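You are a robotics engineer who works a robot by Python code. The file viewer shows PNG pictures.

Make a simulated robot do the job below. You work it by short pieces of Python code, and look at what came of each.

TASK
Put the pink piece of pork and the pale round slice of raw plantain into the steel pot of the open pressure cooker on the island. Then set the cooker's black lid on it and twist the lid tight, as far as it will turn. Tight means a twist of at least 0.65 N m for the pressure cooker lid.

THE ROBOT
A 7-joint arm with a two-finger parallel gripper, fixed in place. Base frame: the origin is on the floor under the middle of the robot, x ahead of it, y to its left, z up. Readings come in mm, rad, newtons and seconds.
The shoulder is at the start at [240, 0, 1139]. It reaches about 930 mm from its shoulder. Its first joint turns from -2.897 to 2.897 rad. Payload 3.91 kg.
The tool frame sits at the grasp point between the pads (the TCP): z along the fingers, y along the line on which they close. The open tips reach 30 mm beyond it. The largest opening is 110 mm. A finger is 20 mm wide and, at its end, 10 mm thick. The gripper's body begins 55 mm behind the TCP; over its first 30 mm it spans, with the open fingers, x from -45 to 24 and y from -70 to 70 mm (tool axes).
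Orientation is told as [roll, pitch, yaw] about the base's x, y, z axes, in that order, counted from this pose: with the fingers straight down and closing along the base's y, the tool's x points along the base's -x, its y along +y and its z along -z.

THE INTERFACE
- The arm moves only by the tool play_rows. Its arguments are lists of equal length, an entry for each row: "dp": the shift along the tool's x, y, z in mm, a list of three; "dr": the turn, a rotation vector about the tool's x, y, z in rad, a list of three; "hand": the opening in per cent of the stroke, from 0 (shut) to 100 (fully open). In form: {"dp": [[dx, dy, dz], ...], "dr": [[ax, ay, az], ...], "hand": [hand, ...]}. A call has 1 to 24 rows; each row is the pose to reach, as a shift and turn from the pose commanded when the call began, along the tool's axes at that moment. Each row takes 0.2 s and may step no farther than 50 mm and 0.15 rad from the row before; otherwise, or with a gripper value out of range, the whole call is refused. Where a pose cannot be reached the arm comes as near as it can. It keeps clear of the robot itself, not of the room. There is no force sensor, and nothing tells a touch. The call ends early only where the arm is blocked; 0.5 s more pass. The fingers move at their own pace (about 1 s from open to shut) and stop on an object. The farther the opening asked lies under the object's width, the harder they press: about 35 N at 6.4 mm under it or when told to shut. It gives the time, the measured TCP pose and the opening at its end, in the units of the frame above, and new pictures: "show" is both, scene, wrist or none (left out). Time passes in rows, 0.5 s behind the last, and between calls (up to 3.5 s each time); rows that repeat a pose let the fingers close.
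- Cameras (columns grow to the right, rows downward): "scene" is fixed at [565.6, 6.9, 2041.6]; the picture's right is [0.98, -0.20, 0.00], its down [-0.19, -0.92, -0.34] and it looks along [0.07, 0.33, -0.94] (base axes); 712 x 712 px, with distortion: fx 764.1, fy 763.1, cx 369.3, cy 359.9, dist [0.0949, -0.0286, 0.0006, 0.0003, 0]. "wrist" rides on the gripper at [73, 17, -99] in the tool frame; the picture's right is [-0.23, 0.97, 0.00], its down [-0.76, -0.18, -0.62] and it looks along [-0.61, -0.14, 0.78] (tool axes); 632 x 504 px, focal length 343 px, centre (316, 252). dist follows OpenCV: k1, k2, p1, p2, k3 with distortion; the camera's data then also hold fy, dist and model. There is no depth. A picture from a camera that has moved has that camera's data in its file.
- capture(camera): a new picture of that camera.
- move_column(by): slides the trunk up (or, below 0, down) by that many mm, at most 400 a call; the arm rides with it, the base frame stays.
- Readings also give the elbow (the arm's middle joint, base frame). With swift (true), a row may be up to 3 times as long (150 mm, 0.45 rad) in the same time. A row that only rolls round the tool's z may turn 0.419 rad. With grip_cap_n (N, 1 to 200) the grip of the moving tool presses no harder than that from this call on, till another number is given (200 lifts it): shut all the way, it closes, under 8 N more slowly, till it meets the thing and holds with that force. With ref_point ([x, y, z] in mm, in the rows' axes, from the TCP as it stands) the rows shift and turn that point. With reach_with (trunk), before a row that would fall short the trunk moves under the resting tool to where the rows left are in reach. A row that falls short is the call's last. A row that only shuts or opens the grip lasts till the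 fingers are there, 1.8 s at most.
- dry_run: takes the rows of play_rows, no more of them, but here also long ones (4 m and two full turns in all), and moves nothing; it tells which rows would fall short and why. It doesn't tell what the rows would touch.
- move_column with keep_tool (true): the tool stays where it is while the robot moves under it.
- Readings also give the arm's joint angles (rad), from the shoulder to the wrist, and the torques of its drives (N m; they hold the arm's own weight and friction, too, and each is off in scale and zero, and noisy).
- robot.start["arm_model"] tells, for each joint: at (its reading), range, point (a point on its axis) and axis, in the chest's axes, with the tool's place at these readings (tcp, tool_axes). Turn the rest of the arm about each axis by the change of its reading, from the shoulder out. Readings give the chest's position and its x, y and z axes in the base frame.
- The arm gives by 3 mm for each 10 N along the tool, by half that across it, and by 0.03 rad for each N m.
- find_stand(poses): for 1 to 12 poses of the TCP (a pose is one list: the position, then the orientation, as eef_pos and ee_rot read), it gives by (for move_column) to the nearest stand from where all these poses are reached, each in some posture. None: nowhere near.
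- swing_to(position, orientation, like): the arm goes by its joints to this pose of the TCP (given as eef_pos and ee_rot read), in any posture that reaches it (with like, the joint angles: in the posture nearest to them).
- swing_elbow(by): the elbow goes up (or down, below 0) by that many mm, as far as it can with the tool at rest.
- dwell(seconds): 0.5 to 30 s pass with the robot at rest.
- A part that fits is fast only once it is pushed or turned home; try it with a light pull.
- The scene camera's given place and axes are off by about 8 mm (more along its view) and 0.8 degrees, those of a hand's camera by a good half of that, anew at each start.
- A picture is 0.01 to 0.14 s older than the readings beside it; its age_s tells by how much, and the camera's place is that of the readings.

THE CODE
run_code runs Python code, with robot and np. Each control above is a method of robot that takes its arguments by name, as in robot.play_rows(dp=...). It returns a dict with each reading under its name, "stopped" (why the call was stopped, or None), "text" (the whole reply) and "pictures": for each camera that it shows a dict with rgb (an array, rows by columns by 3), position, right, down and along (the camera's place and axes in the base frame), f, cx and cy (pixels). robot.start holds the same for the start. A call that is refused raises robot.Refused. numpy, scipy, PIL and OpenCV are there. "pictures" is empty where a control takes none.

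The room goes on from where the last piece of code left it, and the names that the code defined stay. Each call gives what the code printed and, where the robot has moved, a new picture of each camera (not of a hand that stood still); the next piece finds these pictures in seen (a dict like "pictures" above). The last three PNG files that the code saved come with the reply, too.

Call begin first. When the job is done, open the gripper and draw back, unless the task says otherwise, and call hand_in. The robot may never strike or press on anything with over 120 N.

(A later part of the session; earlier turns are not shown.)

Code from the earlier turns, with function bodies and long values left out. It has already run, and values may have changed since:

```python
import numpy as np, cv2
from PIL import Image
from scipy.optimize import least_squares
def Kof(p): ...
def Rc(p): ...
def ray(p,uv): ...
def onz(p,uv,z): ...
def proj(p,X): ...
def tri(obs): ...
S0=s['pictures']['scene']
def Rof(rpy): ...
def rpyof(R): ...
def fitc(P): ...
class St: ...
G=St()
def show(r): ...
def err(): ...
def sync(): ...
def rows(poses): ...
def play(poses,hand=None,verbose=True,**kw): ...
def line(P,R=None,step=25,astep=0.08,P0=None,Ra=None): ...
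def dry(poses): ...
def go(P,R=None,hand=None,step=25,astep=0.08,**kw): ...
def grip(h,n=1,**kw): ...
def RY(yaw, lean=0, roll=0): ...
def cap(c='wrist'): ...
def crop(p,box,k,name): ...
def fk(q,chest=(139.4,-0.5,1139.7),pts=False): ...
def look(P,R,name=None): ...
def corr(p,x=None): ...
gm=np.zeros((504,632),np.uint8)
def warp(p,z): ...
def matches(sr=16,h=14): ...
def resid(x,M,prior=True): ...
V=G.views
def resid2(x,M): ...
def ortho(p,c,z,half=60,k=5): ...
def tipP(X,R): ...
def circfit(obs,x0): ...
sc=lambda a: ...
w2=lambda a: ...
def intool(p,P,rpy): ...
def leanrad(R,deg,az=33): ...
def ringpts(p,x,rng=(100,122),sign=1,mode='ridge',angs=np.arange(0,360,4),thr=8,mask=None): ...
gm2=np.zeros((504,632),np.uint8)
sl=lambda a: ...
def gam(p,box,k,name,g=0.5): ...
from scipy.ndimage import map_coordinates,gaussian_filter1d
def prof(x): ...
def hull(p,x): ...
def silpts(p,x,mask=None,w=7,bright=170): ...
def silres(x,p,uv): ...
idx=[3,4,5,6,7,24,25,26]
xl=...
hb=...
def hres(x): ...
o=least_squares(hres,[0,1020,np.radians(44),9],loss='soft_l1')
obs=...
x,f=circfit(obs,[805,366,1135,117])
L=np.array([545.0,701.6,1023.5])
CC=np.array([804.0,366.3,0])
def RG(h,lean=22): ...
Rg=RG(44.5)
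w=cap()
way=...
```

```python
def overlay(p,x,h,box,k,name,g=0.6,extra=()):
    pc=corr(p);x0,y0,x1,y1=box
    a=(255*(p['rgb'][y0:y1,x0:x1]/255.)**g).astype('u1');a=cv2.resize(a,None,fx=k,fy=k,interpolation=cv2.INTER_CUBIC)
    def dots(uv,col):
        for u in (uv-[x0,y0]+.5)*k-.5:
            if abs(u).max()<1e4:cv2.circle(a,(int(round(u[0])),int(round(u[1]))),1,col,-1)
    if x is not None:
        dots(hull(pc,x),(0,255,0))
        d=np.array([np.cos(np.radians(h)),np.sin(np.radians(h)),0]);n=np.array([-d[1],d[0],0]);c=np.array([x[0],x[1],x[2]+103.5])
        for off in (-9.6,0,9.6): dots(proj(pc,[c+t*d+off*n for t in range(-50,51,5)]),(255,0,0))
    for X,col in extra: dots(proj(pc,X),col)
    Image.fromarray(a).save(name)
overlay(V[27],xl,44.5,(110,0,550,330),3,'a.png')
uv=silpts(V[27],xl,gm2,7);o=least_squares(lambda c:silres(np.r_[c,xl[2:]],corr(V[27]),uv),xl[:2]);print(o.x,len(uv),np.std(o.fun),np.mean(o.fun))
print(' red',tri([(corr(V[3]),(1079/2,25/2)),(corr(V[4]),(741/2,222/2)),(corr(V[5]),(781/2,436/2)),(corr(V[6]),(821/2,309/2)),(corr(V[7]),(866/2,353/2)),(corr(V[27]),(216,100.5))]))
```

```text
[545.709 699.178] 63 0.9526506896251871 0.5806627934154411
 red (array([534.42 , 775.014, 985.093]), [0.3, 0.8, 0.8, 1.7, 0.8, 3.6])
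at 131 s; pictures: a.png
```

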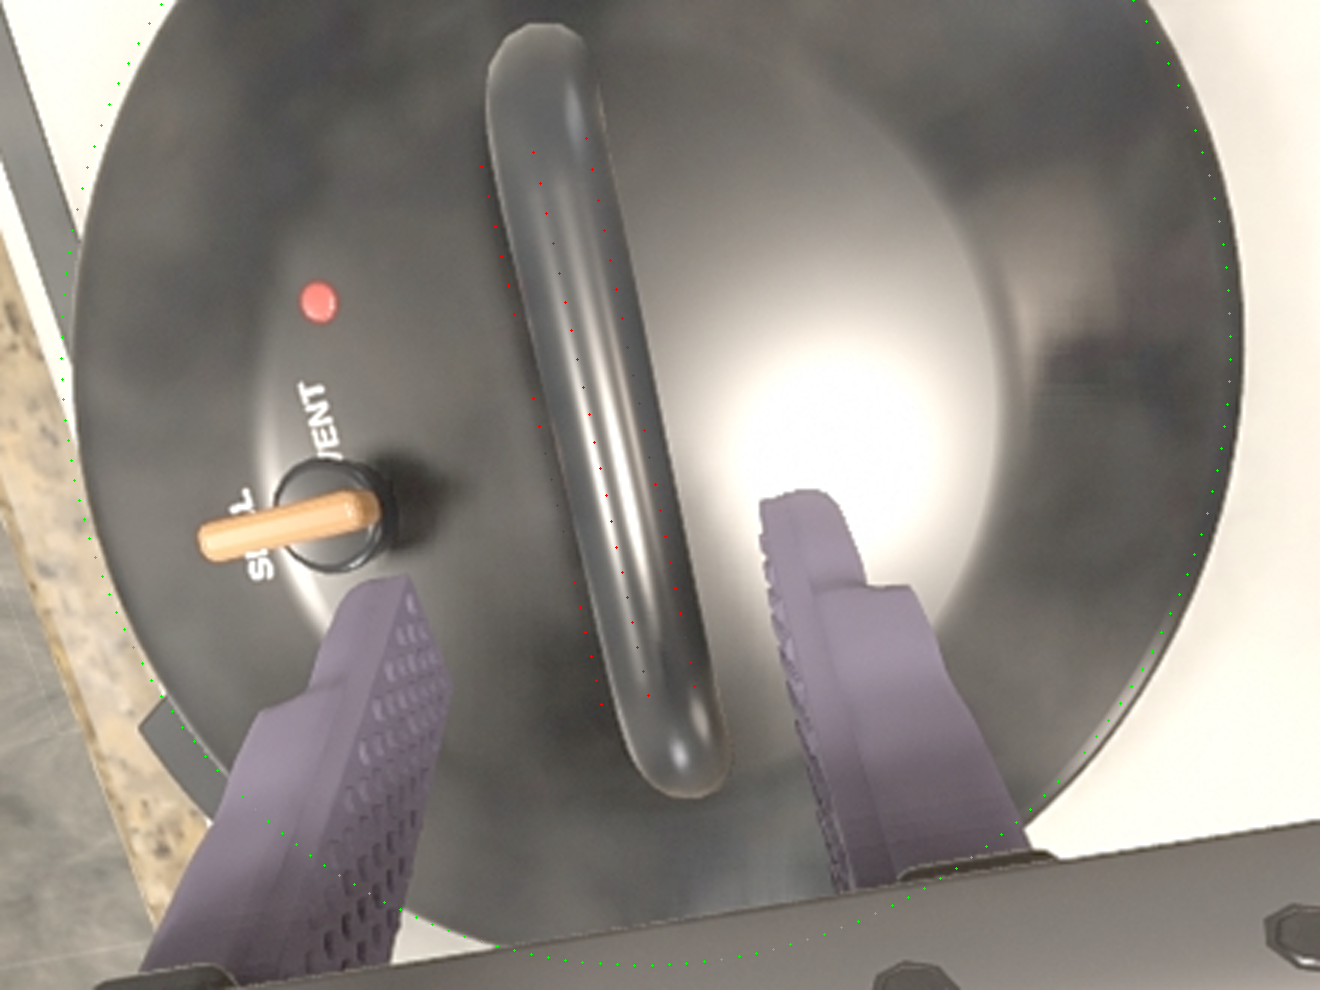

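```python
L=np.array([545.6,700.0,1023.5])
go(L-45*Rg[:,2],Rg,step=12,hand=40)
go(L+[0,0,-1],Rg,step=8)
w=cap();G.views.append(w)
overlay(w,np.r_[L[:2],xl[2:]],44.5,(60,0,600,330),2,'a.png')
```

```text
t 132.4 pos [535.3, 689.4, 1066.4] rot [0.001, 0.386, -2.366] w 44.1 stop None
   q [-0.784, 1.689, -1.506, 0.848, -1.817, 1.445, 0.862] tau [0.61, 26.46, 9.44, -0.03, -0.32, -0.26, -0.01] elb [467.8, 276.3, 1209.9] chest z 1164.9
   err [1.723 1.215 1.177] [ 0.001 -0.002 -0.001]
t 134.0 pos [545.5, 700.2, 1023.0] rot [0.001, 0.386, -2.366] w 44.1 stop None
   q [-0.822, 1.632, -1.532, 0.757, -1.836, 1.375, 0.826] tau [0.17, 26.14, 8.86, 0.14, -0.33, -0.35, 0.05] elb [459.5, 285.5, 1184.8] chest z 1164.9
   err [-0.1  0.2  0.5] [ 0.001 -0.002 -0.001]
at 134 s; pictures: scene, wrist, a.png
```

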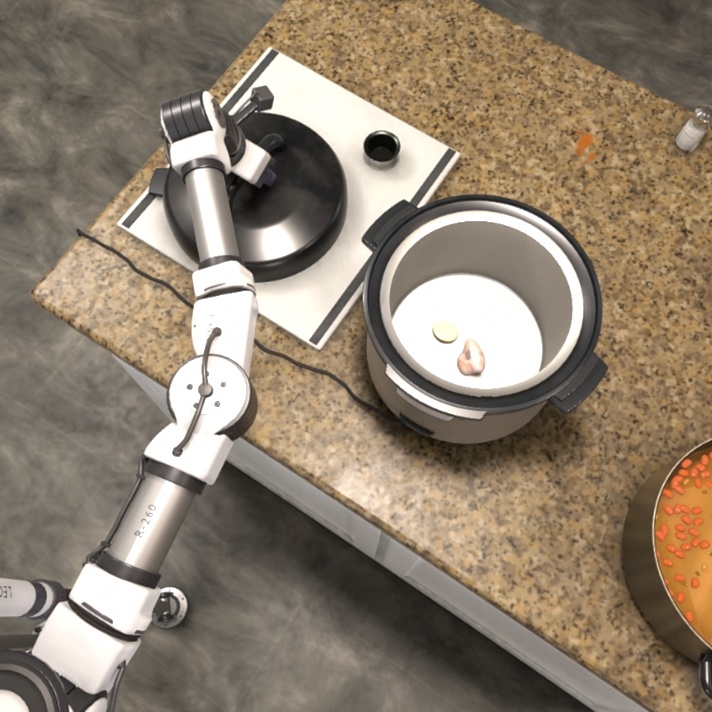

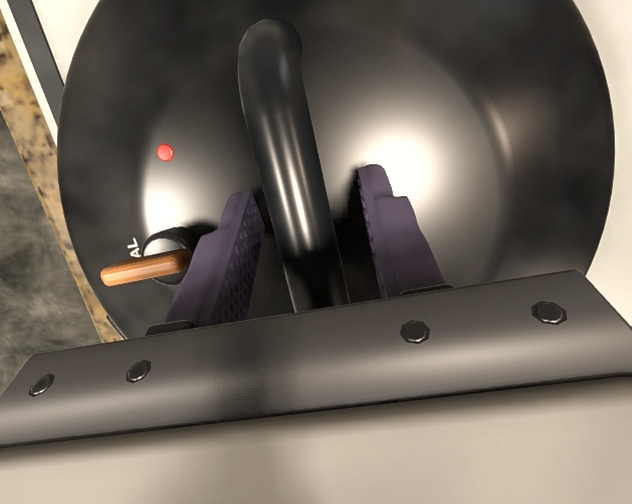

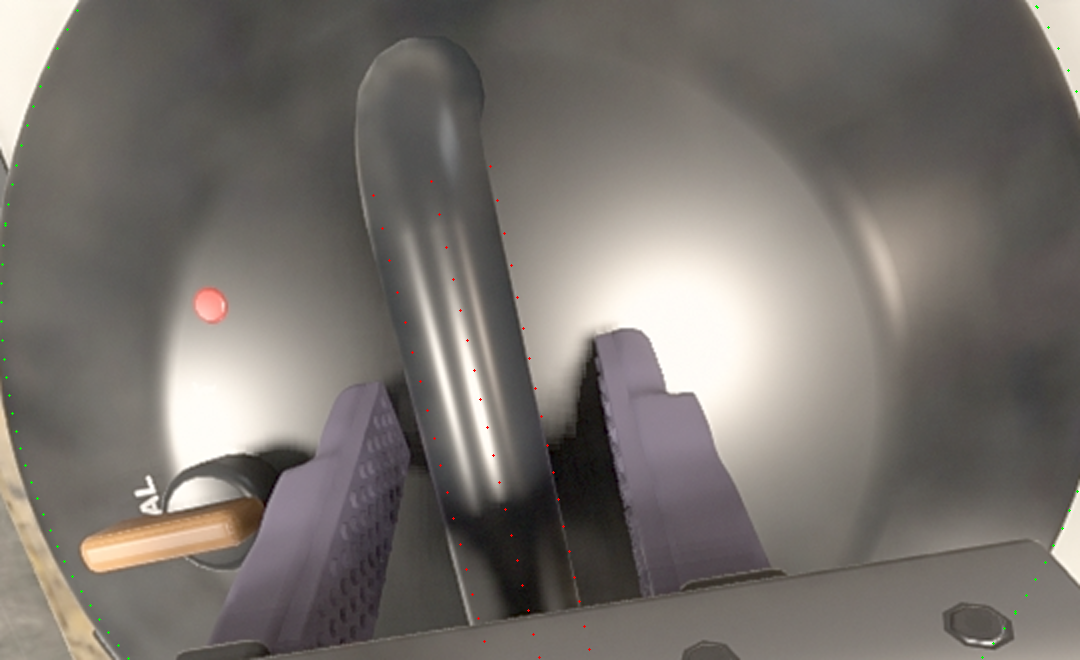

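```python
go(G.P+[-0.4,0.4,0],hand=28,grip_cap_n=200)
play([(G.P,G.R)]*4,[22,18,14,10])
grip(0,3)
G.rg=G.last;wg=cap();G.wg=wg;G.sg=cap('scene')
go(G.P+[0,0,30],step=5)
wl=cap()
Image.fromarray(np.vstack([wg['rgb'][:330],wl['rgb'][:330]])).resize((948,990)).save('a.png')
```

```text
t 134.8 pos [545.1, 701.3, 1023.4] rot [0.001, 0.386, -2.366] w 31.0 stop None
   q [-0.827, 1.632, -1.532, 0.75, -1.836, 1.375, 0.822] tau [0.35, 26.03, 8.77, 0.17, -0.34, -0.3, -0.04] elb [456.0, 288.6, 1189.3] chest z 1164.9
   err [-0.1  0.9  0.9] [ 0.001 -0.002 -0.001]
t 136.3 pos [544.3, 701.2, 1023.0] rot [0.0, 0.387, -2.364] w 20.7 stop None
   q [-0.824, 1.632, -1.532, 0.752, -1.836, 1.374, 0.819] tau [0.31, 26.16, 9.35, 0.51, -0.22, -0.36, 0.04] elb [456.4, 287.3, 1187.4] chest z 1164.9
   err [-0.9  0.8  0.5] [ 0.002 -0.002  0.001]
t 137.1 pos [544.3, 701.2, 1023.0] rot [0.0, 0.387, -2.364] w 20.7 stop None
   q [-0.824, 1.632, -1.532, 0.752, -1.836, 1.374, 0.819] tau [0.67, 26.47, 9.0, 0.47, -0.31, -0.48, 0.09] elb [456.4, 287.3, 1187.4] chest z 1164.9
   err [-0.9  0.8  0.5] [ 0.002 -0.002  0.001]
t 139.2 pos [546.3, 701.5, 1053.7] rot [0.001, 0.384, -2.363] w 20.7 stop None
   q [-0.838, 1.674, -1.517, 0.721, -1.815, 1.41, 0.792] tau [-0.21, 34.53, 12.57, -0.59, -0.86, -0.86, -0.01] elb [456.2, 289.9, 1205.1] chest z 1164.6
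   err [1.1 1.1 1.2] [-0.001 -0.001  0.002]
at 139 s; pictures: scene, wrist, a.png
```

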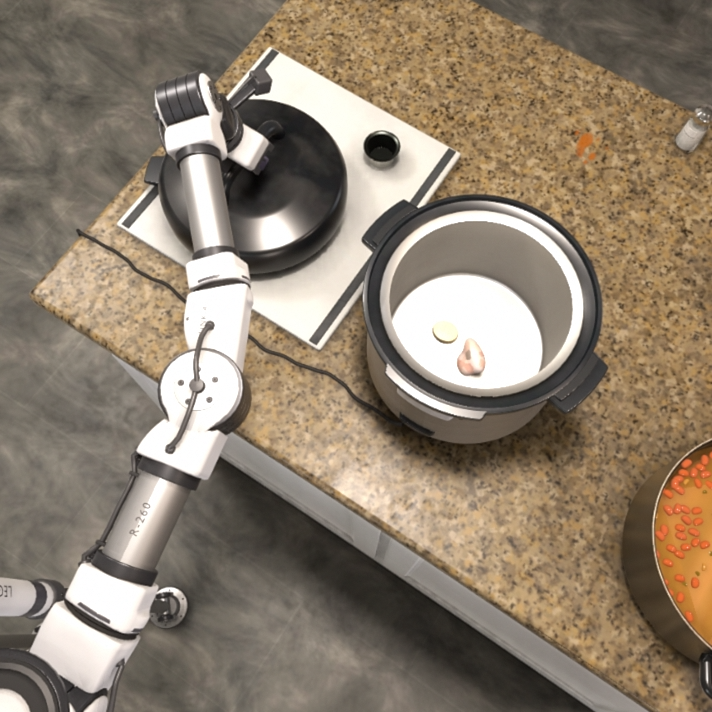

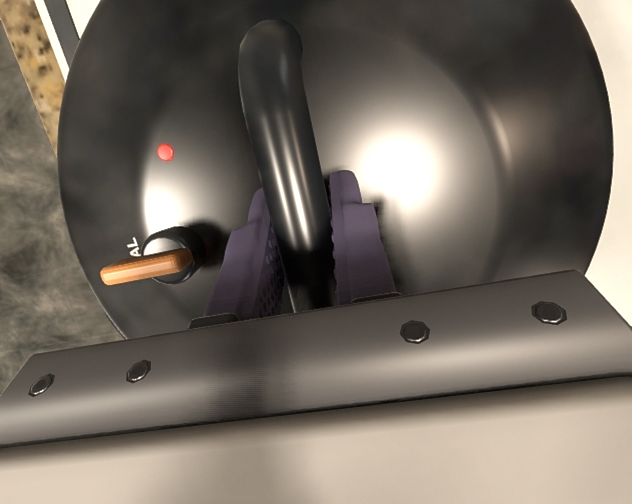

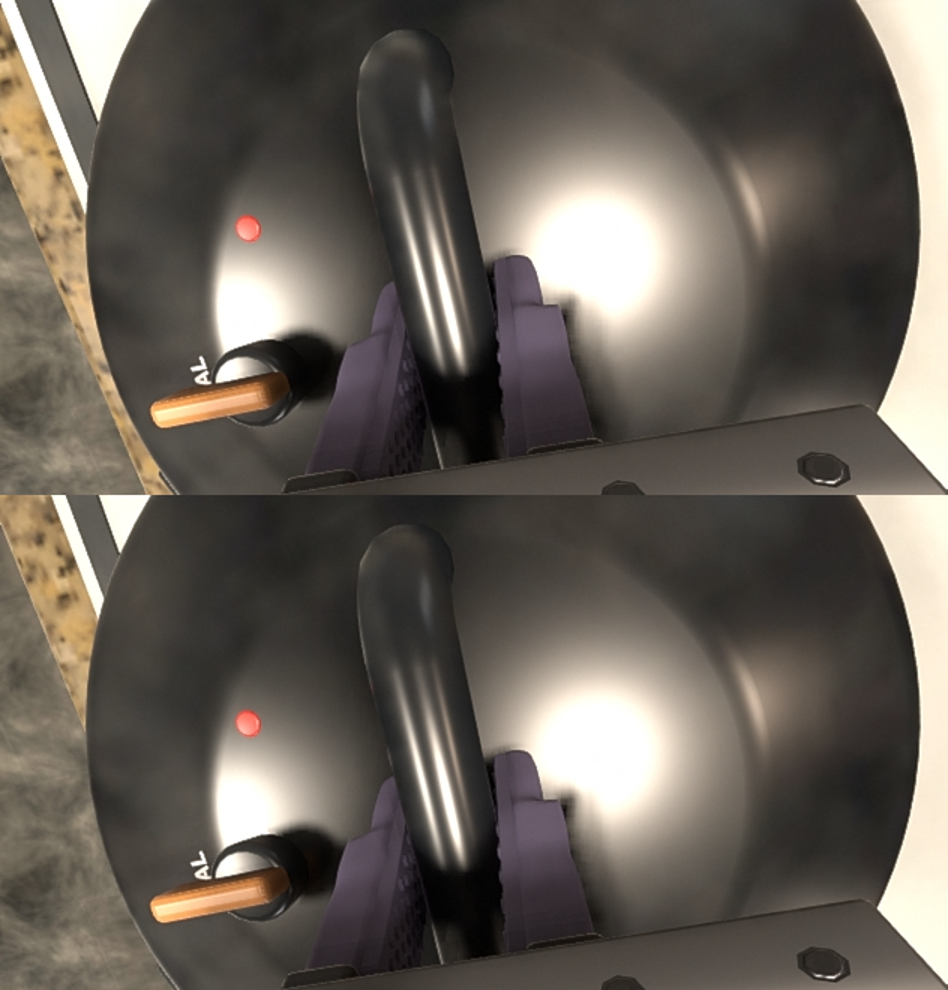

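```python
go((500,630,1150),Rg,step=12)
go((480,590,1295),Rg,step=15)
go((660,460,1292),RG(64),step=15,astep=0.05)
go(CC+[0,0,1285],RG(84),step=12,astep=0.04)
wl=cap()
Image.fromarray(np.vstack([wg['rgb'][:330],wl['rgb'][:330]])).resize((948,990)).save('a.png')
```

```text
t 141.9 pos [501.5, 632.1, 1150.0] rot [0.001, 0.384, -2.363] w 20.7 stop None
   q [-0.623, 1.801, -1.401, 1.175, -1.752, 1.614, 1.011] tau [0.11, 30.05, 16.84, -1.14, -0.99, -0.73, -0.02] elb [501.3, 232.8, 1251.3] chest z 1161.9
   err [1.5 2.1 0. ] [-0.001 -0.001  0.002]
t 144.5 pos [480.2, 590.3, 1297.7] rot [0.001, 0.384, -2.363] w 20.7 stop None
   q [-0.635, 2.016, -1.29, 1.079, -1.621, 1.801, 0.949] tau [0.44, 27.09, 14.23, -1.63, -1.0, -0.79, 0.06] elb [476.5, 219.3, 1326.5] chest z 1161.9
   err [0.2 0.3 2.7] [-0.001 -0.001  0.002]
t 147.9 pos [660.6, 461.4, 1292.9] rot [0.0, 0.379, -2.031] w 20.7 stop None
   q [-0.178, 1.897, -1.107, 1.183, -1.552, 1.752, 0.325] tau [-0.26, 26.77, 15.7, -0.68, -0.37, -1.17, 0.03] elb [566.7, 90.9, 1297.0] chest z 1163.3
   err [0.6 1.4 0.9] [-0.004  0.002 -0.006]
t 151.8 pos [805.2, 367.8, 1284.9] rot [-0.001, 0.384, -1.682] w 20.7 stop None
   q [-0.134, 1.892, -1.093, 0.702, -1.508, 1.794, -0.508] tau [0.19, 31.04, 12.33, 1.21, 0.58, -1.02, 0.0] elb [568.1, 75.0, 1293.5] chest z 1163.3
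   err [ 1.2  1.5 -0.1] [ 0.     0.001 -0.006]
at 152 s; pictures: scene, wrist, a.png
```

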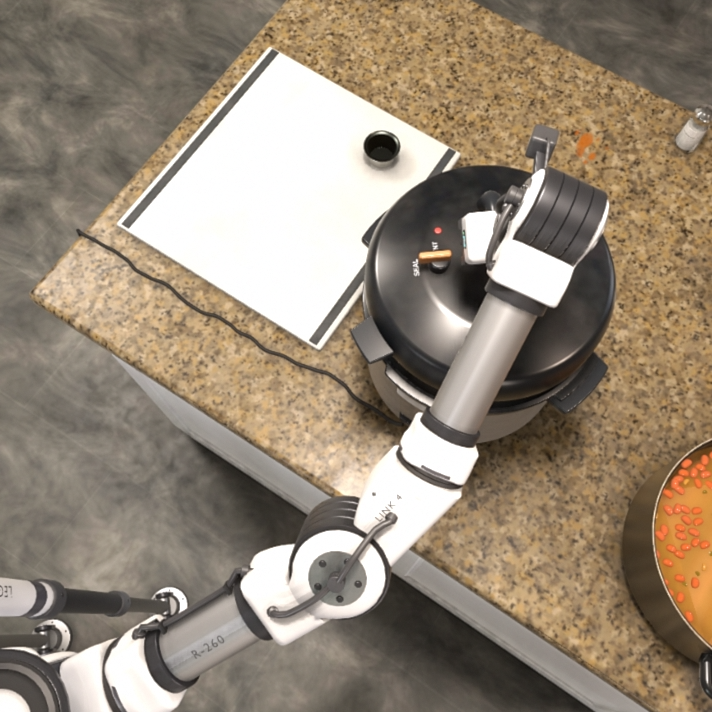

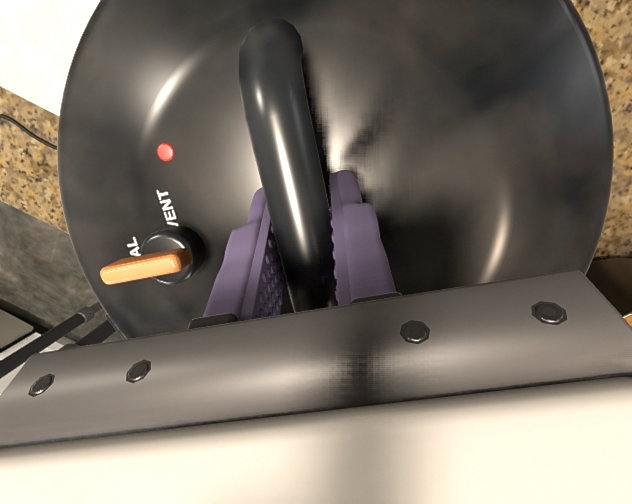

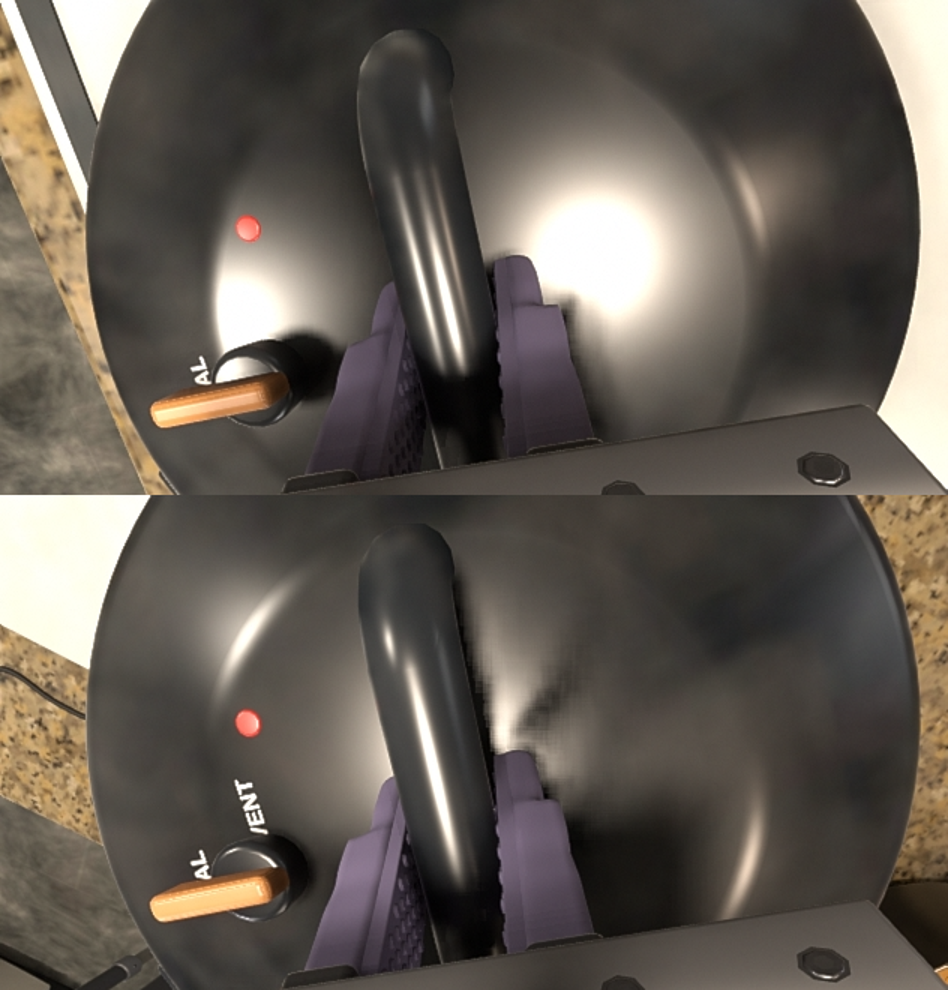

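```python
go(CC+[-0.5,-1,1257],RG(84),step=6)
S=cap('scene')
def lidfit(S,ztcp,x0=None,bright=120,w=5):
    x=xl.copy();dz=ztcp-1023.0;x[2]+=dz;x[4]+=dz;x[:2]=CC[:2] if x0 is None else x0
    for it in range(2):
        uv=silpts(S,x,None,w,bright)
        o=least_squares(lambda c:silres(np.r_[c,x[2:]],corr(S),uv),x[:2],loss='cauchy',f_scale=0.5);x[:2]=o.x
    return x,uv,o.fun
x,uv,f=lidfit(S,G.last['eef_pos'][2]);print(x[:2],len(uv),np.median(abs(f)))
x0_,uv0,f0=lidfit(G.sg,1023.0,L[:2]);print('on mat',x0_[:2],len(uv0),np.median(abs(f0)))
a=np.radians(np.arange(0,360,3))
overlay(S,x,84,(335,150,645,460),4,'a.png',extra=[(np.c_[805.5+152*np.cos(a),366.5+152*np.sin(a),np.full(len(a),1140)],(255,0,255)),(onz(corr(S),uv,1000),(0,0,255))])
```

```text
t 153.2 pos [803.2, 366.1, 1259.6] rot [-0.003, 0.384, -1.682] w 20.7 stop None
   q [-0.079, 1.831, -1.093, 0.827, -1.506, 1.759, -0.457] tau [-0.36, 31.4, 13.23, 1.12, 0.5, -0.94, -0.07] elb [580.4, 59.8, 1276.8] chest z 1163.3
   err [-0.3  0.8  2.6] [ 0.     0.003 -0.005]
[801.522 362.658] 45 0.5986490374369742
on mat [544.255 702.413] 52 0.24769182176407828
at 153 s; pictures: scene, wrist, a.png
```

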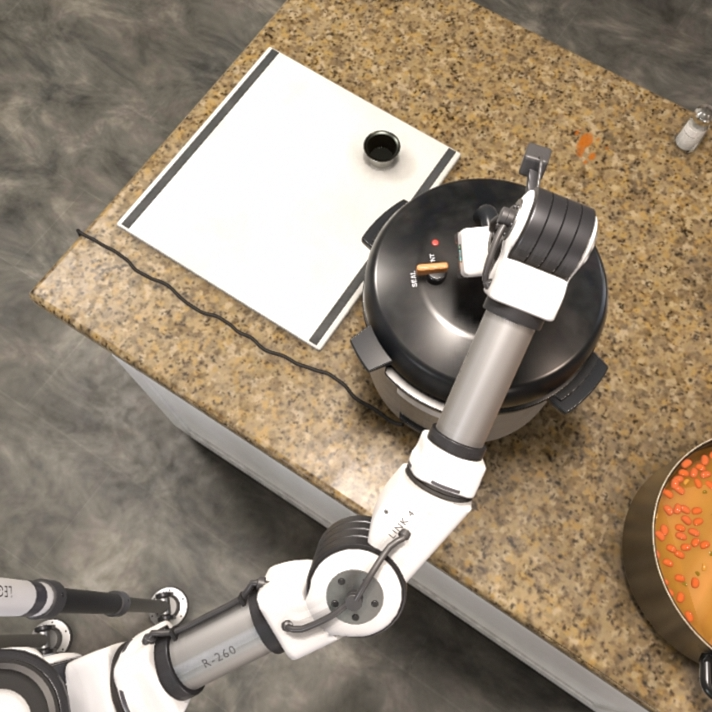

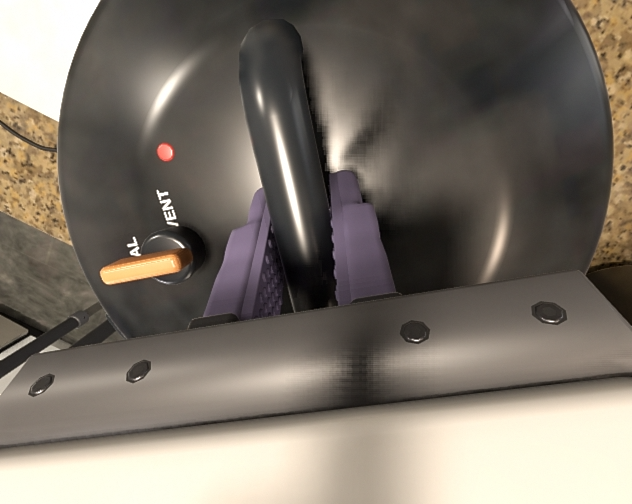

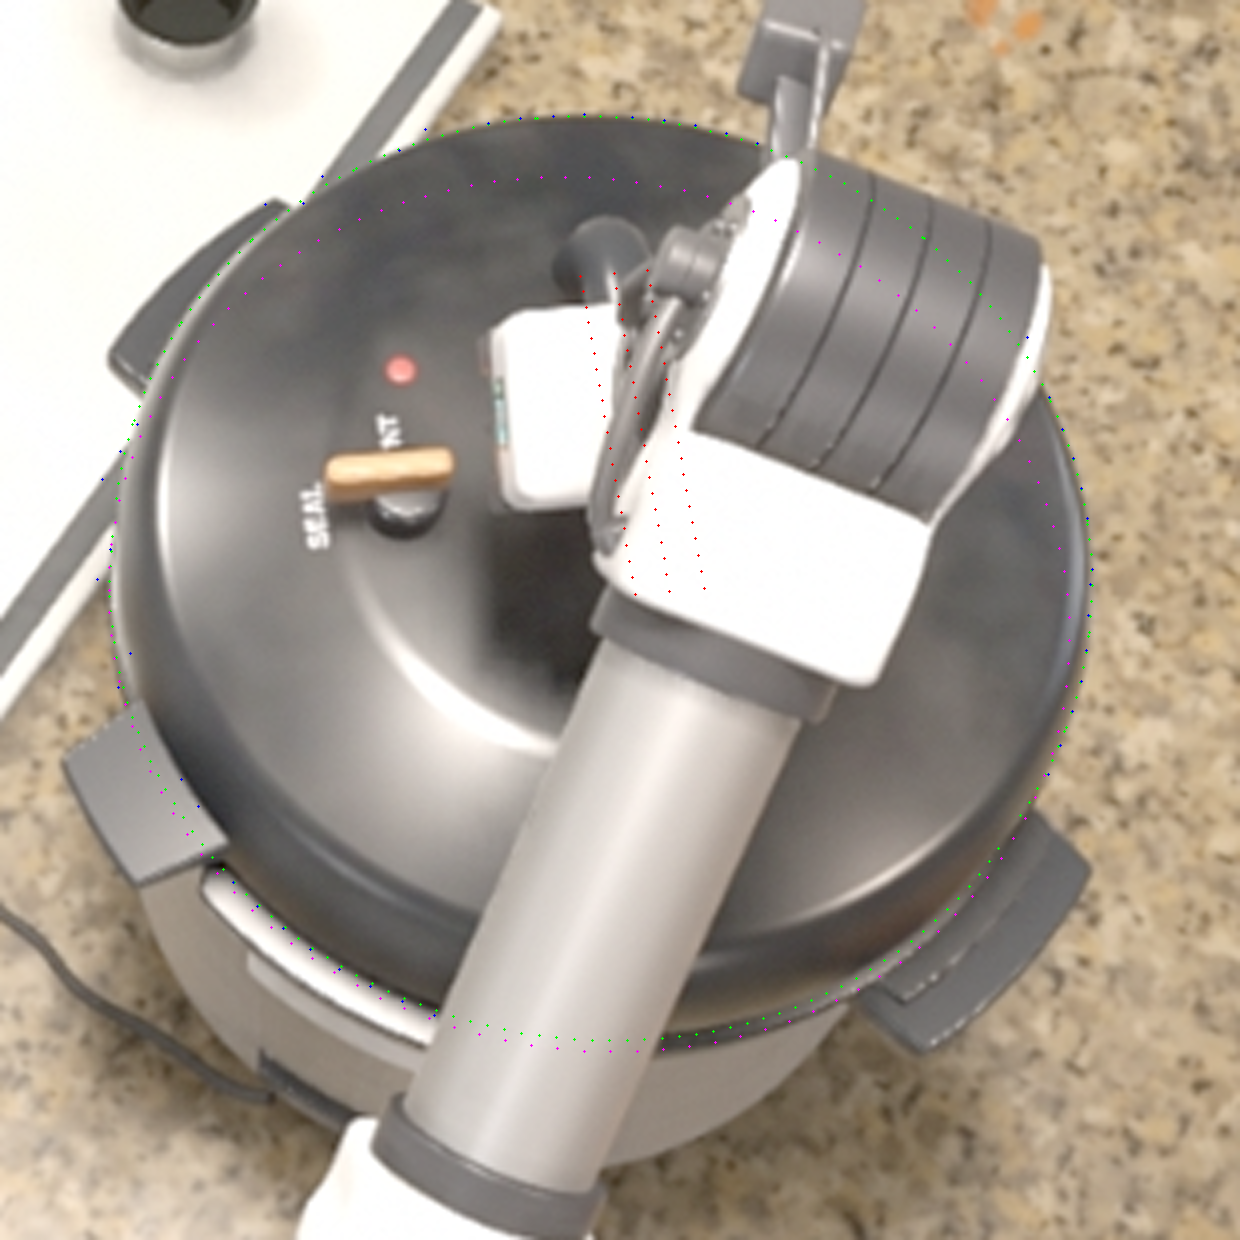

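```python
def brief(tag=''):
    r=G.last;e=err()
    print(tag,'cmd',G.P.round(1),'pos',r['eef_pos'],'dP',e[0].round(1),'dR',e[1].round(3),'w',r['grip_width'],'tau',r['joint torques'],r['stopped'])
T0=np.array([805.0,366.8,0])
for z in (1252,1249,1246,1243,1240):
    play([(T0+[0,0,z],RG(84))]*2,verbose=False);brief()
    if err()[0][2]>5:break
wl=cap();S=cap('scene')
Image.fromarray(np.vstack([wg['rgb'][:330],wl['rgb'][:330]])).resize((948,990)).save('a.png')
x,uv,f=lidfit(S,G.last['eef_pos'][2]);print(x[:2],len(uv),np.median(abs(f)))
gam(S,(335,150,645,460),4,'b.png',0.6)
```

```text
cmd [ 805.   366.8 1252. ] pos [806.2, 368.1, 1251.6] dP [ 1.2  1.3 -0.4] dR [ 0.     0.001 -0.006] w 20.7 tau [0.38, 30.88, 13.74, 1.52, 0.51, -1.05, 0.04] None
 cmd [ 805.   366.8 1249. ] pos [805.5, 367.6, 1250.3] dP [0.5 0.8 1.3] dR [ 0.    -0.    -0.004] w 20.8 tau [0.34, 30.94, 13.38, 1.83, 0.36, -1.38, 0.07] None
 cmd [ 805.   366.8 1246. ] pos [805.5, 367.6, 1250.3] dP [0.5 0.8 4.3] dR [ 0.    -0.    -0.004] w 20.7 tau [-1.34, 27.12, 10.98, 1.59, 0.82, -0.79, 0.03] None
 cmd [ 805.   366.8 1243. ] pos [805.5, 367.6, 1250.3] dP [0.5 0.8 7.3] dR [ 0.    -0.    -0.004] w 20.7 tau [-1.77, 22.49, 8.35, 1.8, 0.92, 0.21, -0.03] None
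[804.22  364.397] 46 0.7926459148122099
at 156 s; pictures: scene, wrist, a.png, b.png
```

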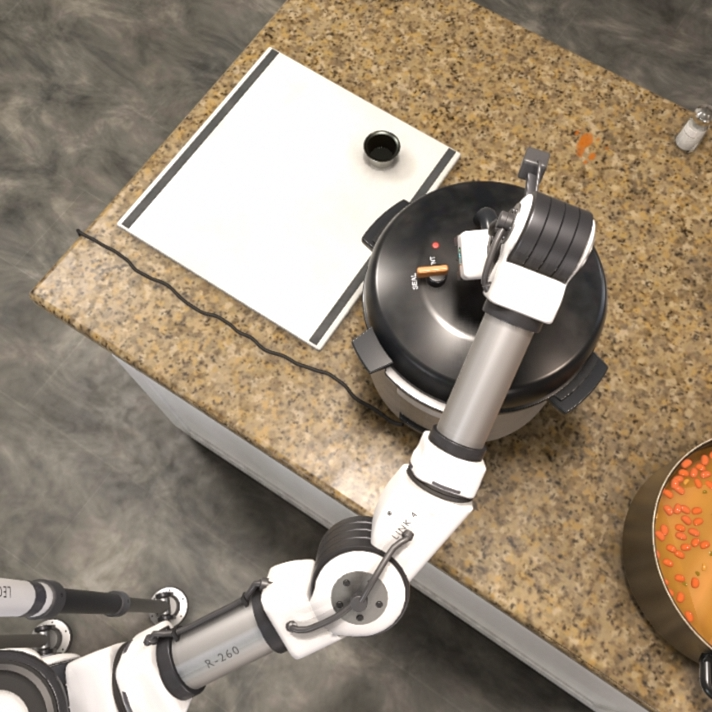

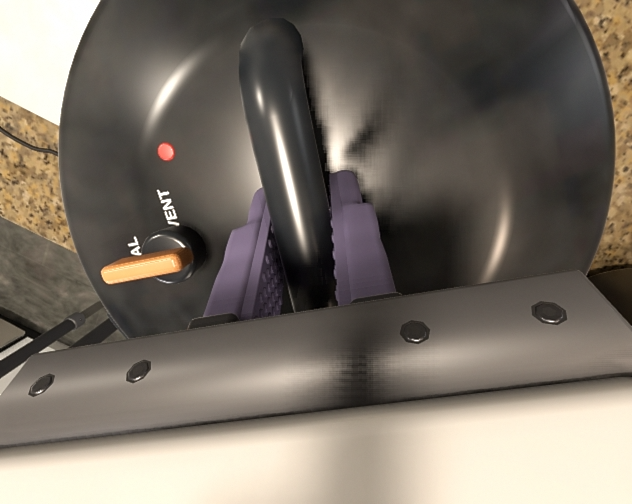

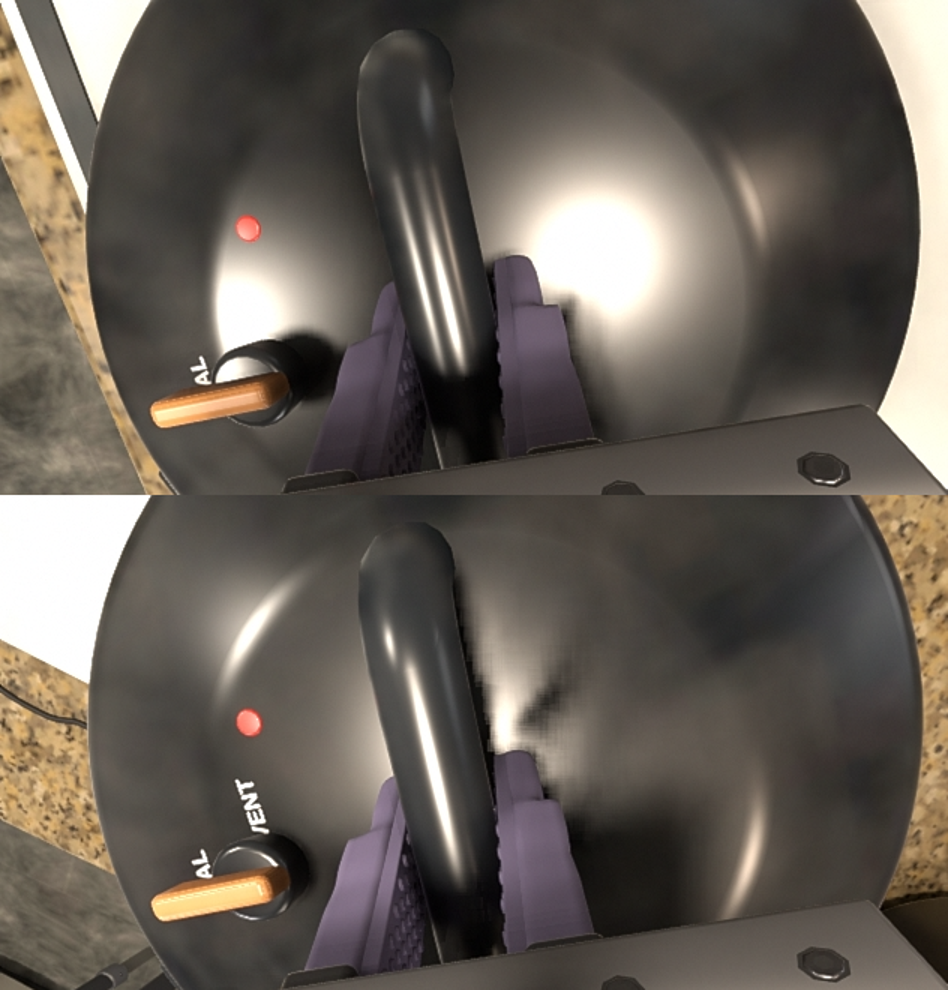

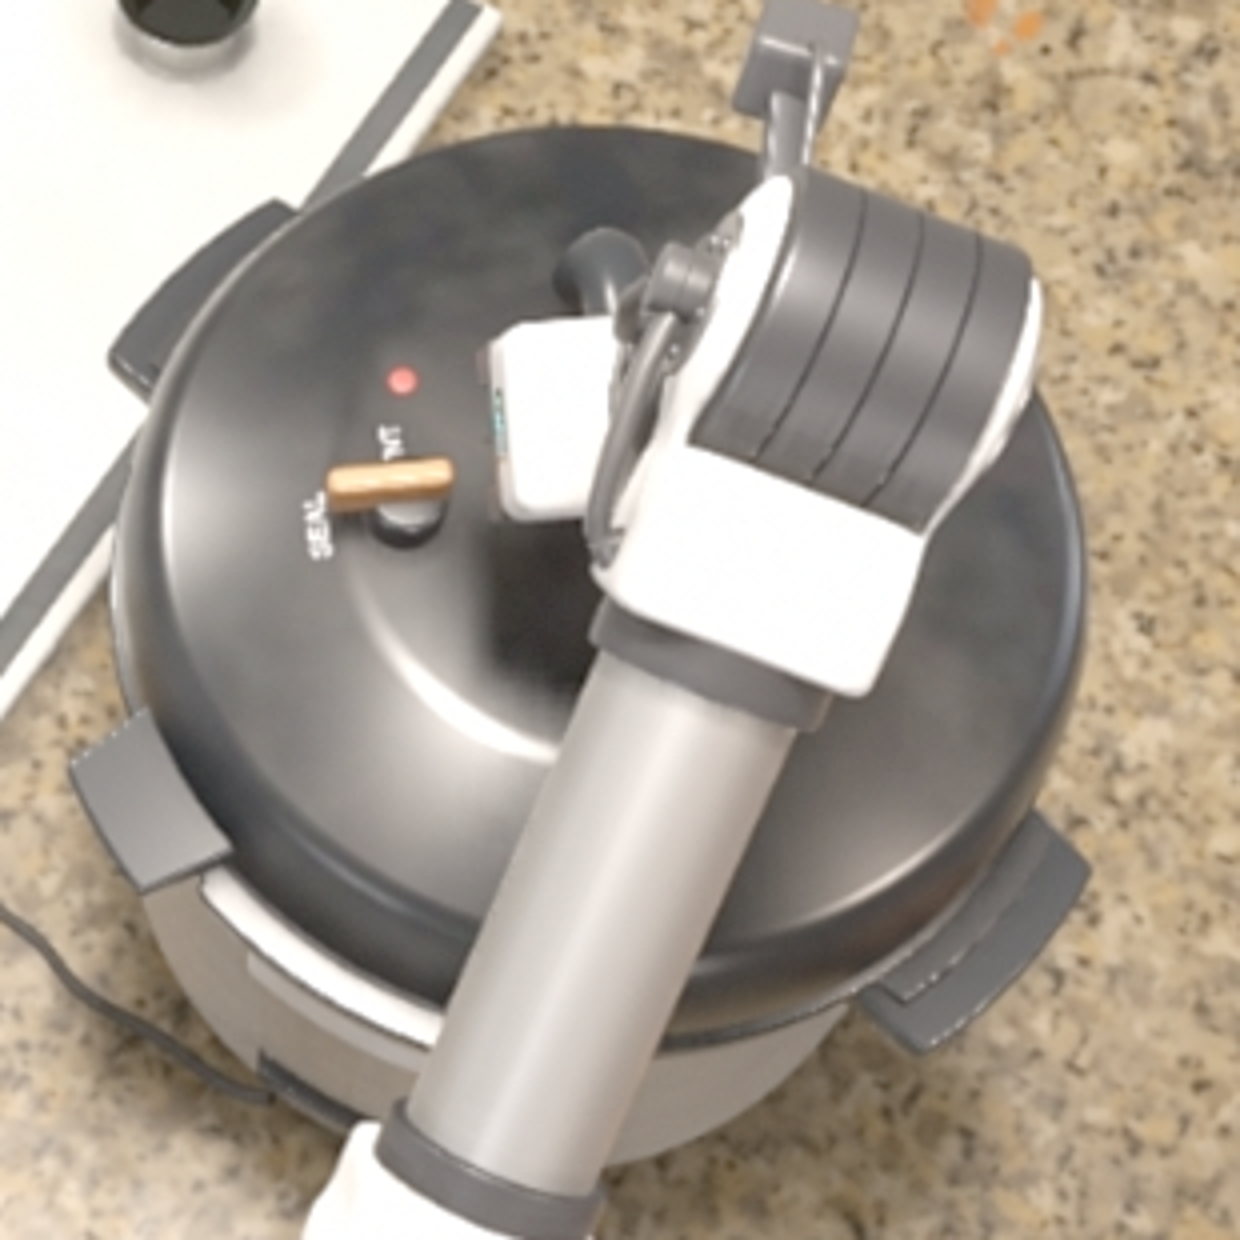

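```python
G.h=84
def twist(h,z=1243,c=None,lean=22,n=2):
    c=T0 if c is None else c
    hs=np.linspace(G.h,h,n+1)[1:]
    play([(c+[0,0,z],RG(a,lean)) for a in hs]+[(c+[0,0,z],RG(h,lean))],verbose=False);G.h=h;brief('h %.1f'%h)
for h in (81,78,74,70,66,62):
    twist(h)
    if err()[1][2]>0.025 or G.last['grip_width']>22:break
wl=cap();S=cap('scene')
Image.fromarray(np.vstack([wg['rgb'][:330],wl['rgb'][:330]])).resize((948,990)).save('a.png')
gam(S,(335,150,645,460),4,'b.png',0.6)
```

```text
h 81.0 cmd [ 805.   366.8 1243. ] pos [805.5, 367.6, 1250.3] dP [0.5 0.8 7.3] dR [-0.001  0.     0.005] w 20.7 tau [-1.03, 22.46, 8.39, 2.03, 1.07, 0.87, -0.03] None
h 78.0 cmd [ 805.   366.8 1243. ] pos [805.6, 367.6, 1250.2] dP [0.6 0.8 7.2] dR [-0.002  0.     0.003] w 20.7 tau [-0.04, 22.87, 8.03, 1.34, 0.36, 0.4, 0.04] None
h 74.0 cmd [ 805.   366.8 1243. ] pos [805.6, 367.6, 1250.2] dP [0.6 0.8 7.2] dR [-0.002  0.001  0.004] w 20.7 tau [-0.64, 22.77, 9.08, 1.54, 0.61, 0.5, -0.02] None
h 70.0 cmd [ 805.   366.8 1243. ] pos [805.7, 367.5, 1250.2] dP [0.7 0.7 7.2] dR [-0.002 -0.003  0.001] w 20.7 tau [-0.39, 22.8, 8.45, 0.82, 0.59, 0.37, 0.07] None
h 66.0 cmd [ 805.   366.8 1243. ] pos [805.8, 367.5, 1250.1] dP [0.8 0.7 7.1] dR [-0.001 -0.     0.006] w 20.7 tau [-0.84, 22.11, 8.35, 1.01, 1.01, 0.89, 0.13] None
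h 62.0 cmd [ 805.   366.8 1243. ] pos [805.8, 367.5, 1250.1] dP [0.8 0.7 7.1] dR [ 0.    -0.002  0.013] w 20.7 tau [-0.86, 22.29, 8.35, 1.47, 0.8, 0.75, 0.32] None
at 160 s; pictures: scene, wrist, a.png, b.png
```

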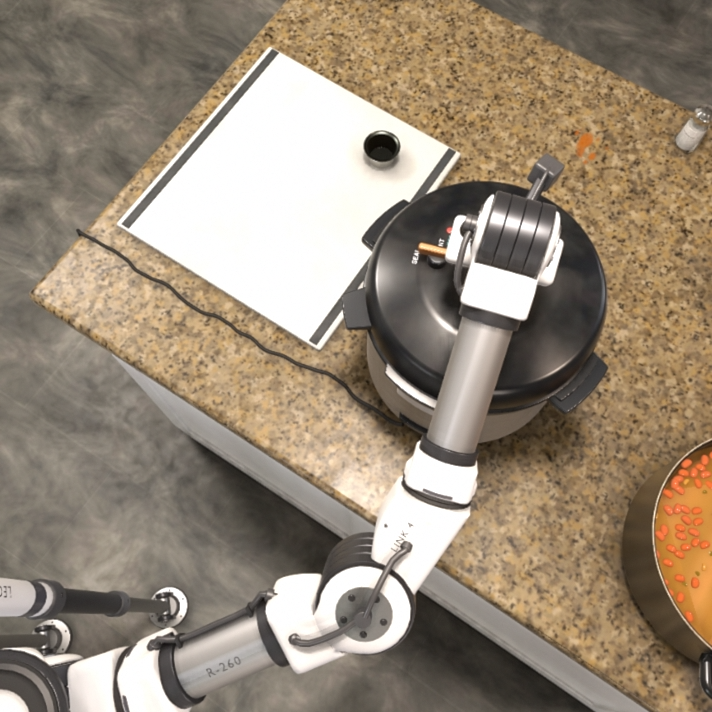

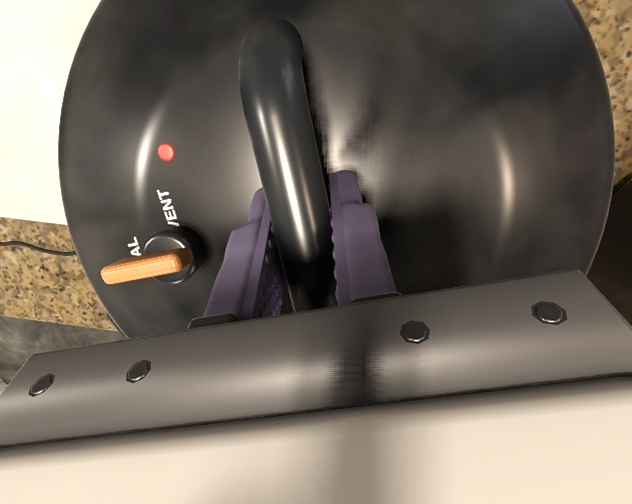

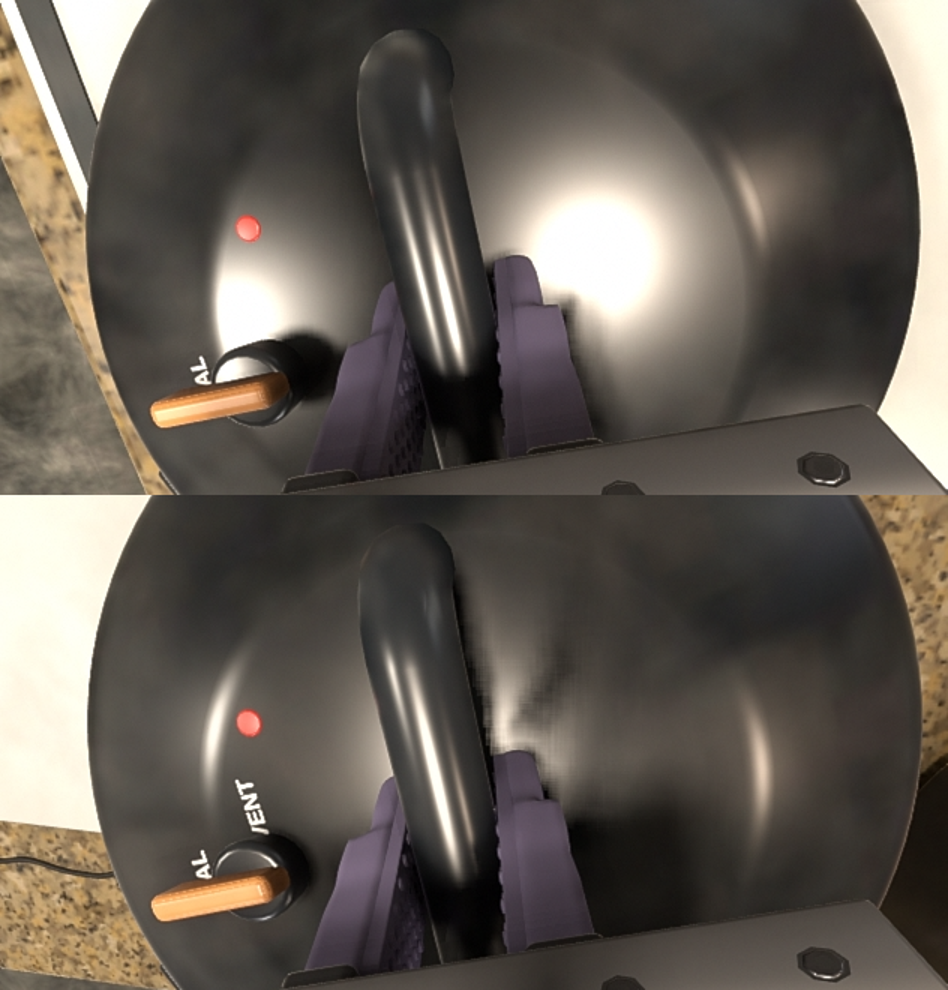

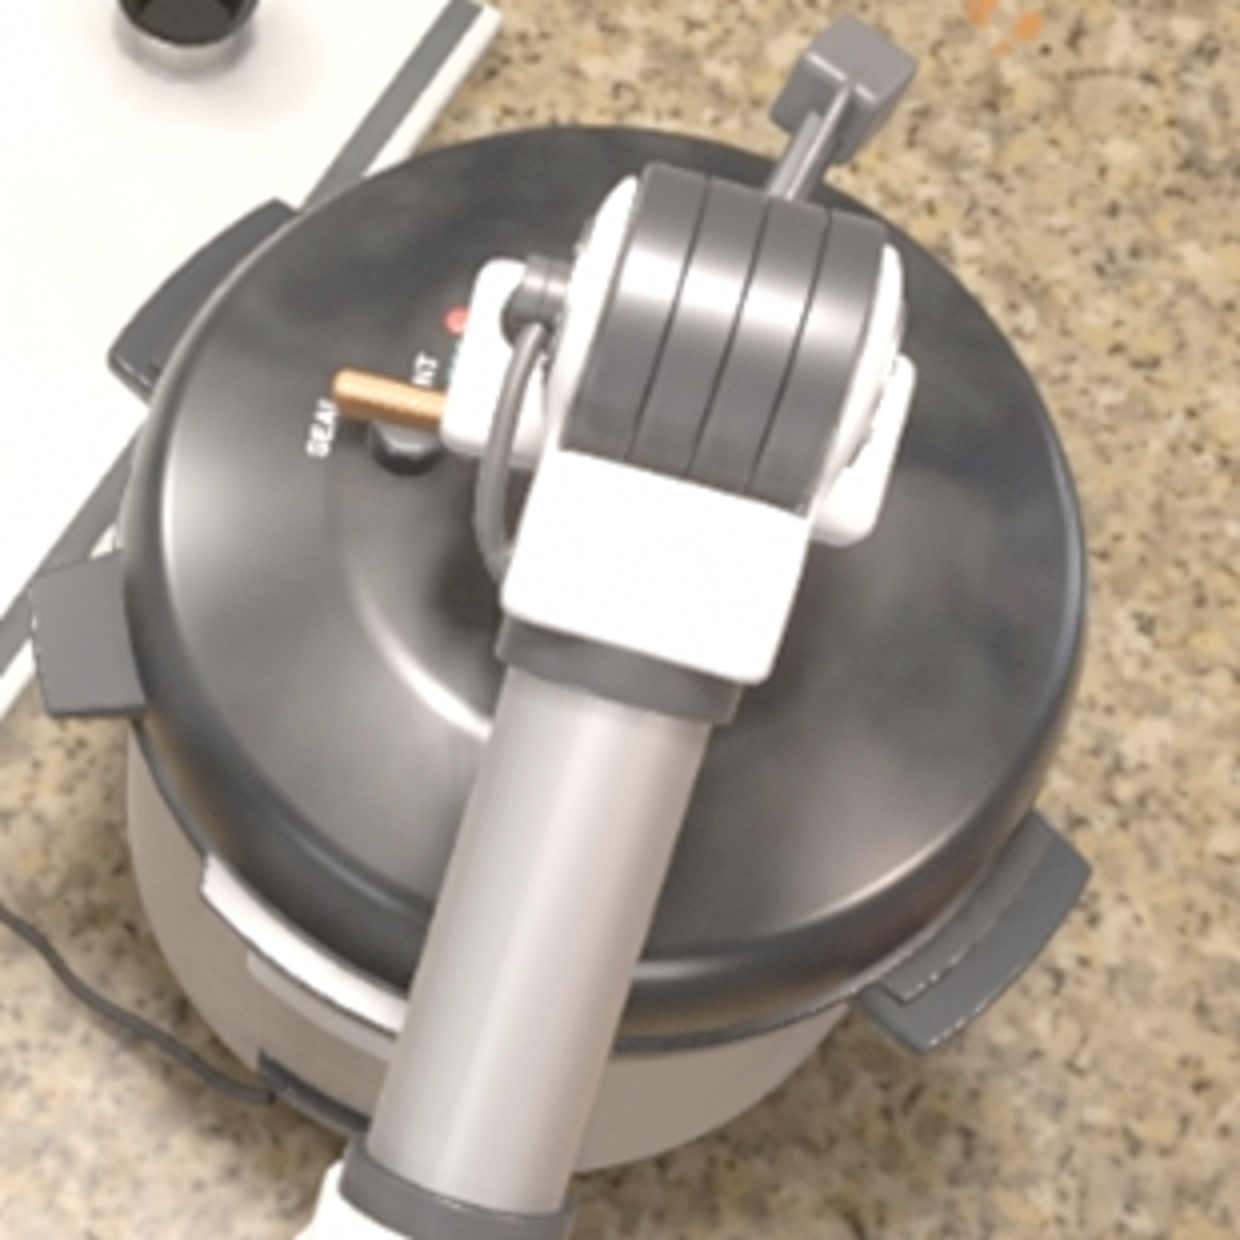

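```python
def lidyaw():
    R=Rof(G.last['ee_rot']);y=R[:,1];return np.degrees(np.arctan2(y[1],y[0]))+90
log=[]
for h in np.arange(60.5,45,-1.5):
    twist(h);print('    hand yaw %.2f'%lidyaw())
    log.append((h,lidyaw(),G.last['joint torques'][6]))
    if err()[1][2]>0.035 or G.last['grip_width']>22 or G.last['joint torques'][6]>0.95:break
wl=cap();S=cap('scene')
Image.fromarray(np.vstack([wg['rgb'][:330],wl['rgb'][:330]])).resize((948,990)).save('a.png')
gam(S,(335,150,645,460),4,'b.png',0.6)
```

```text
h 60.5 cmd [ 805.   366.8 1243. ] pos [805.8, 367.5, 1250.1] dP [0.8 0.7 7.1] dR [-0.    -0.001  0.014] w 20.7 tau [-0.94, 23.26, 9.69, 1.31, 0.77, 0.57, 0.26] None
    hand yaw 61.32
h 59.0 cmd [ 805.   366.8 1243. ] pos [805.9, 367.5, 1250.0] dP [0.9 0.7 7. ] dR [-0.003 -0.001  0.015] w 20.7 tau [-0.5, 21.86, 9.11, 1.17, 0.82, 0.8, 0.26] None
    hand yaw 59.87
h 57.5 cmd [ 805.   366.8 1243. ] pos [805.9, 367.4, 1250.0] dP [0.9 0.6 7. ] dR [-0.002  0.     0.018] w 20.7 tau [-0.38, 21.68, 9.35, 1.36, 0.76, 0.58, 0.4] None
    hand yaw 58.51
h 56.0 cmd [ 805.   366.8 1243. ] pos [805.9, 367.4, 1250.0] dP [0.9 0.6 7. ] dR [-0.    -0.001  0.019] w 20.7 tau [-1.38, 23.23, 10.27, 0.96, 0.6, 0.01, 0.33] None
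    hand yaw 57.08
h 54.5 cmd [ 805.   366.8 1243. ] pos [805.9, 367.4, 1250.0] dP [0.9 0.6 7. ] dR [-0.001 -0.002  0.021] w 20.7 tau [-0.8, 21.19, 9.07, 1.42, 0.8, 0.73, 0.37] None
    hand yaw 55.68
h 53.0 cmd [ 805.   366.8 1243. ] pos [805.9, 367.4, 1250.0] dP [0.9 0.6 7. ] dR [ 0.001 -0.002  0.017] w 20.7 tau [-0.74, 22.78, 10.1, 1.06, 0.76, 0.43, 0.45] None
    hand yaw 53.99
h 51.5 cmd [ 805.   366.8 1243. ] pos [805.9, 367.4, 1249.9] dP [0.9 0.6 6.9] dR [0.001 0.    0.02 ] w 20.7 tau [-1.1, 21.51, 8.64, 0.96, 0.86, 0.77, 0.33] None
    hand yaw 52.65
h 50.0 cmd [ 805.   366.8 1243. ] pos [806.0, 367.3, 1249.9] dP [1.  0.5 6.9] dR [ 0.001 -0.001  0.014] w 20.7 tau [-1.33, 21.52, 9.23, 1.44, 1.11, 0.96, 0.35] None
    hand yaw 50.80
h 48.5 cmd [ 805.   366.8 1243. ] pos [806.0, 367.3, 1249.9] dP [1.  0.5 6.9] dR [ 0.001 -0.003  0.022] w 20.7 tau [-1.0, 21.75, 9.68, 1.21, 0.67, 0.64, 0.37] None
    hand yaw 49.78
h 47.0 cmd [ 805.   366.8 1243. ] pos [806.0, 367.3, 1249.9] dP [1.  0.5 6.9] dR [ 0.001 -0.001  0.017] w 20.7 tau [-1.39, 21.64, 9.62, 1.48, 1.13, 0.77, 0.5] None
    hand yaw 47.99
h 45.5 cmd [ 805.   366.8 1243. ] pos [806.0, 367.3, 1249.9] dP [1.  0.5 6.9] dR [ 0.002 -0.005  0.031] w 20.7 tau [-1.14, 23.42, 10.7, 1.76, 1.01, 0.69, 0.67] None
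    hand yaw 47.30
at 168 s; pictures: scene, wrist, a.png, b.png
```

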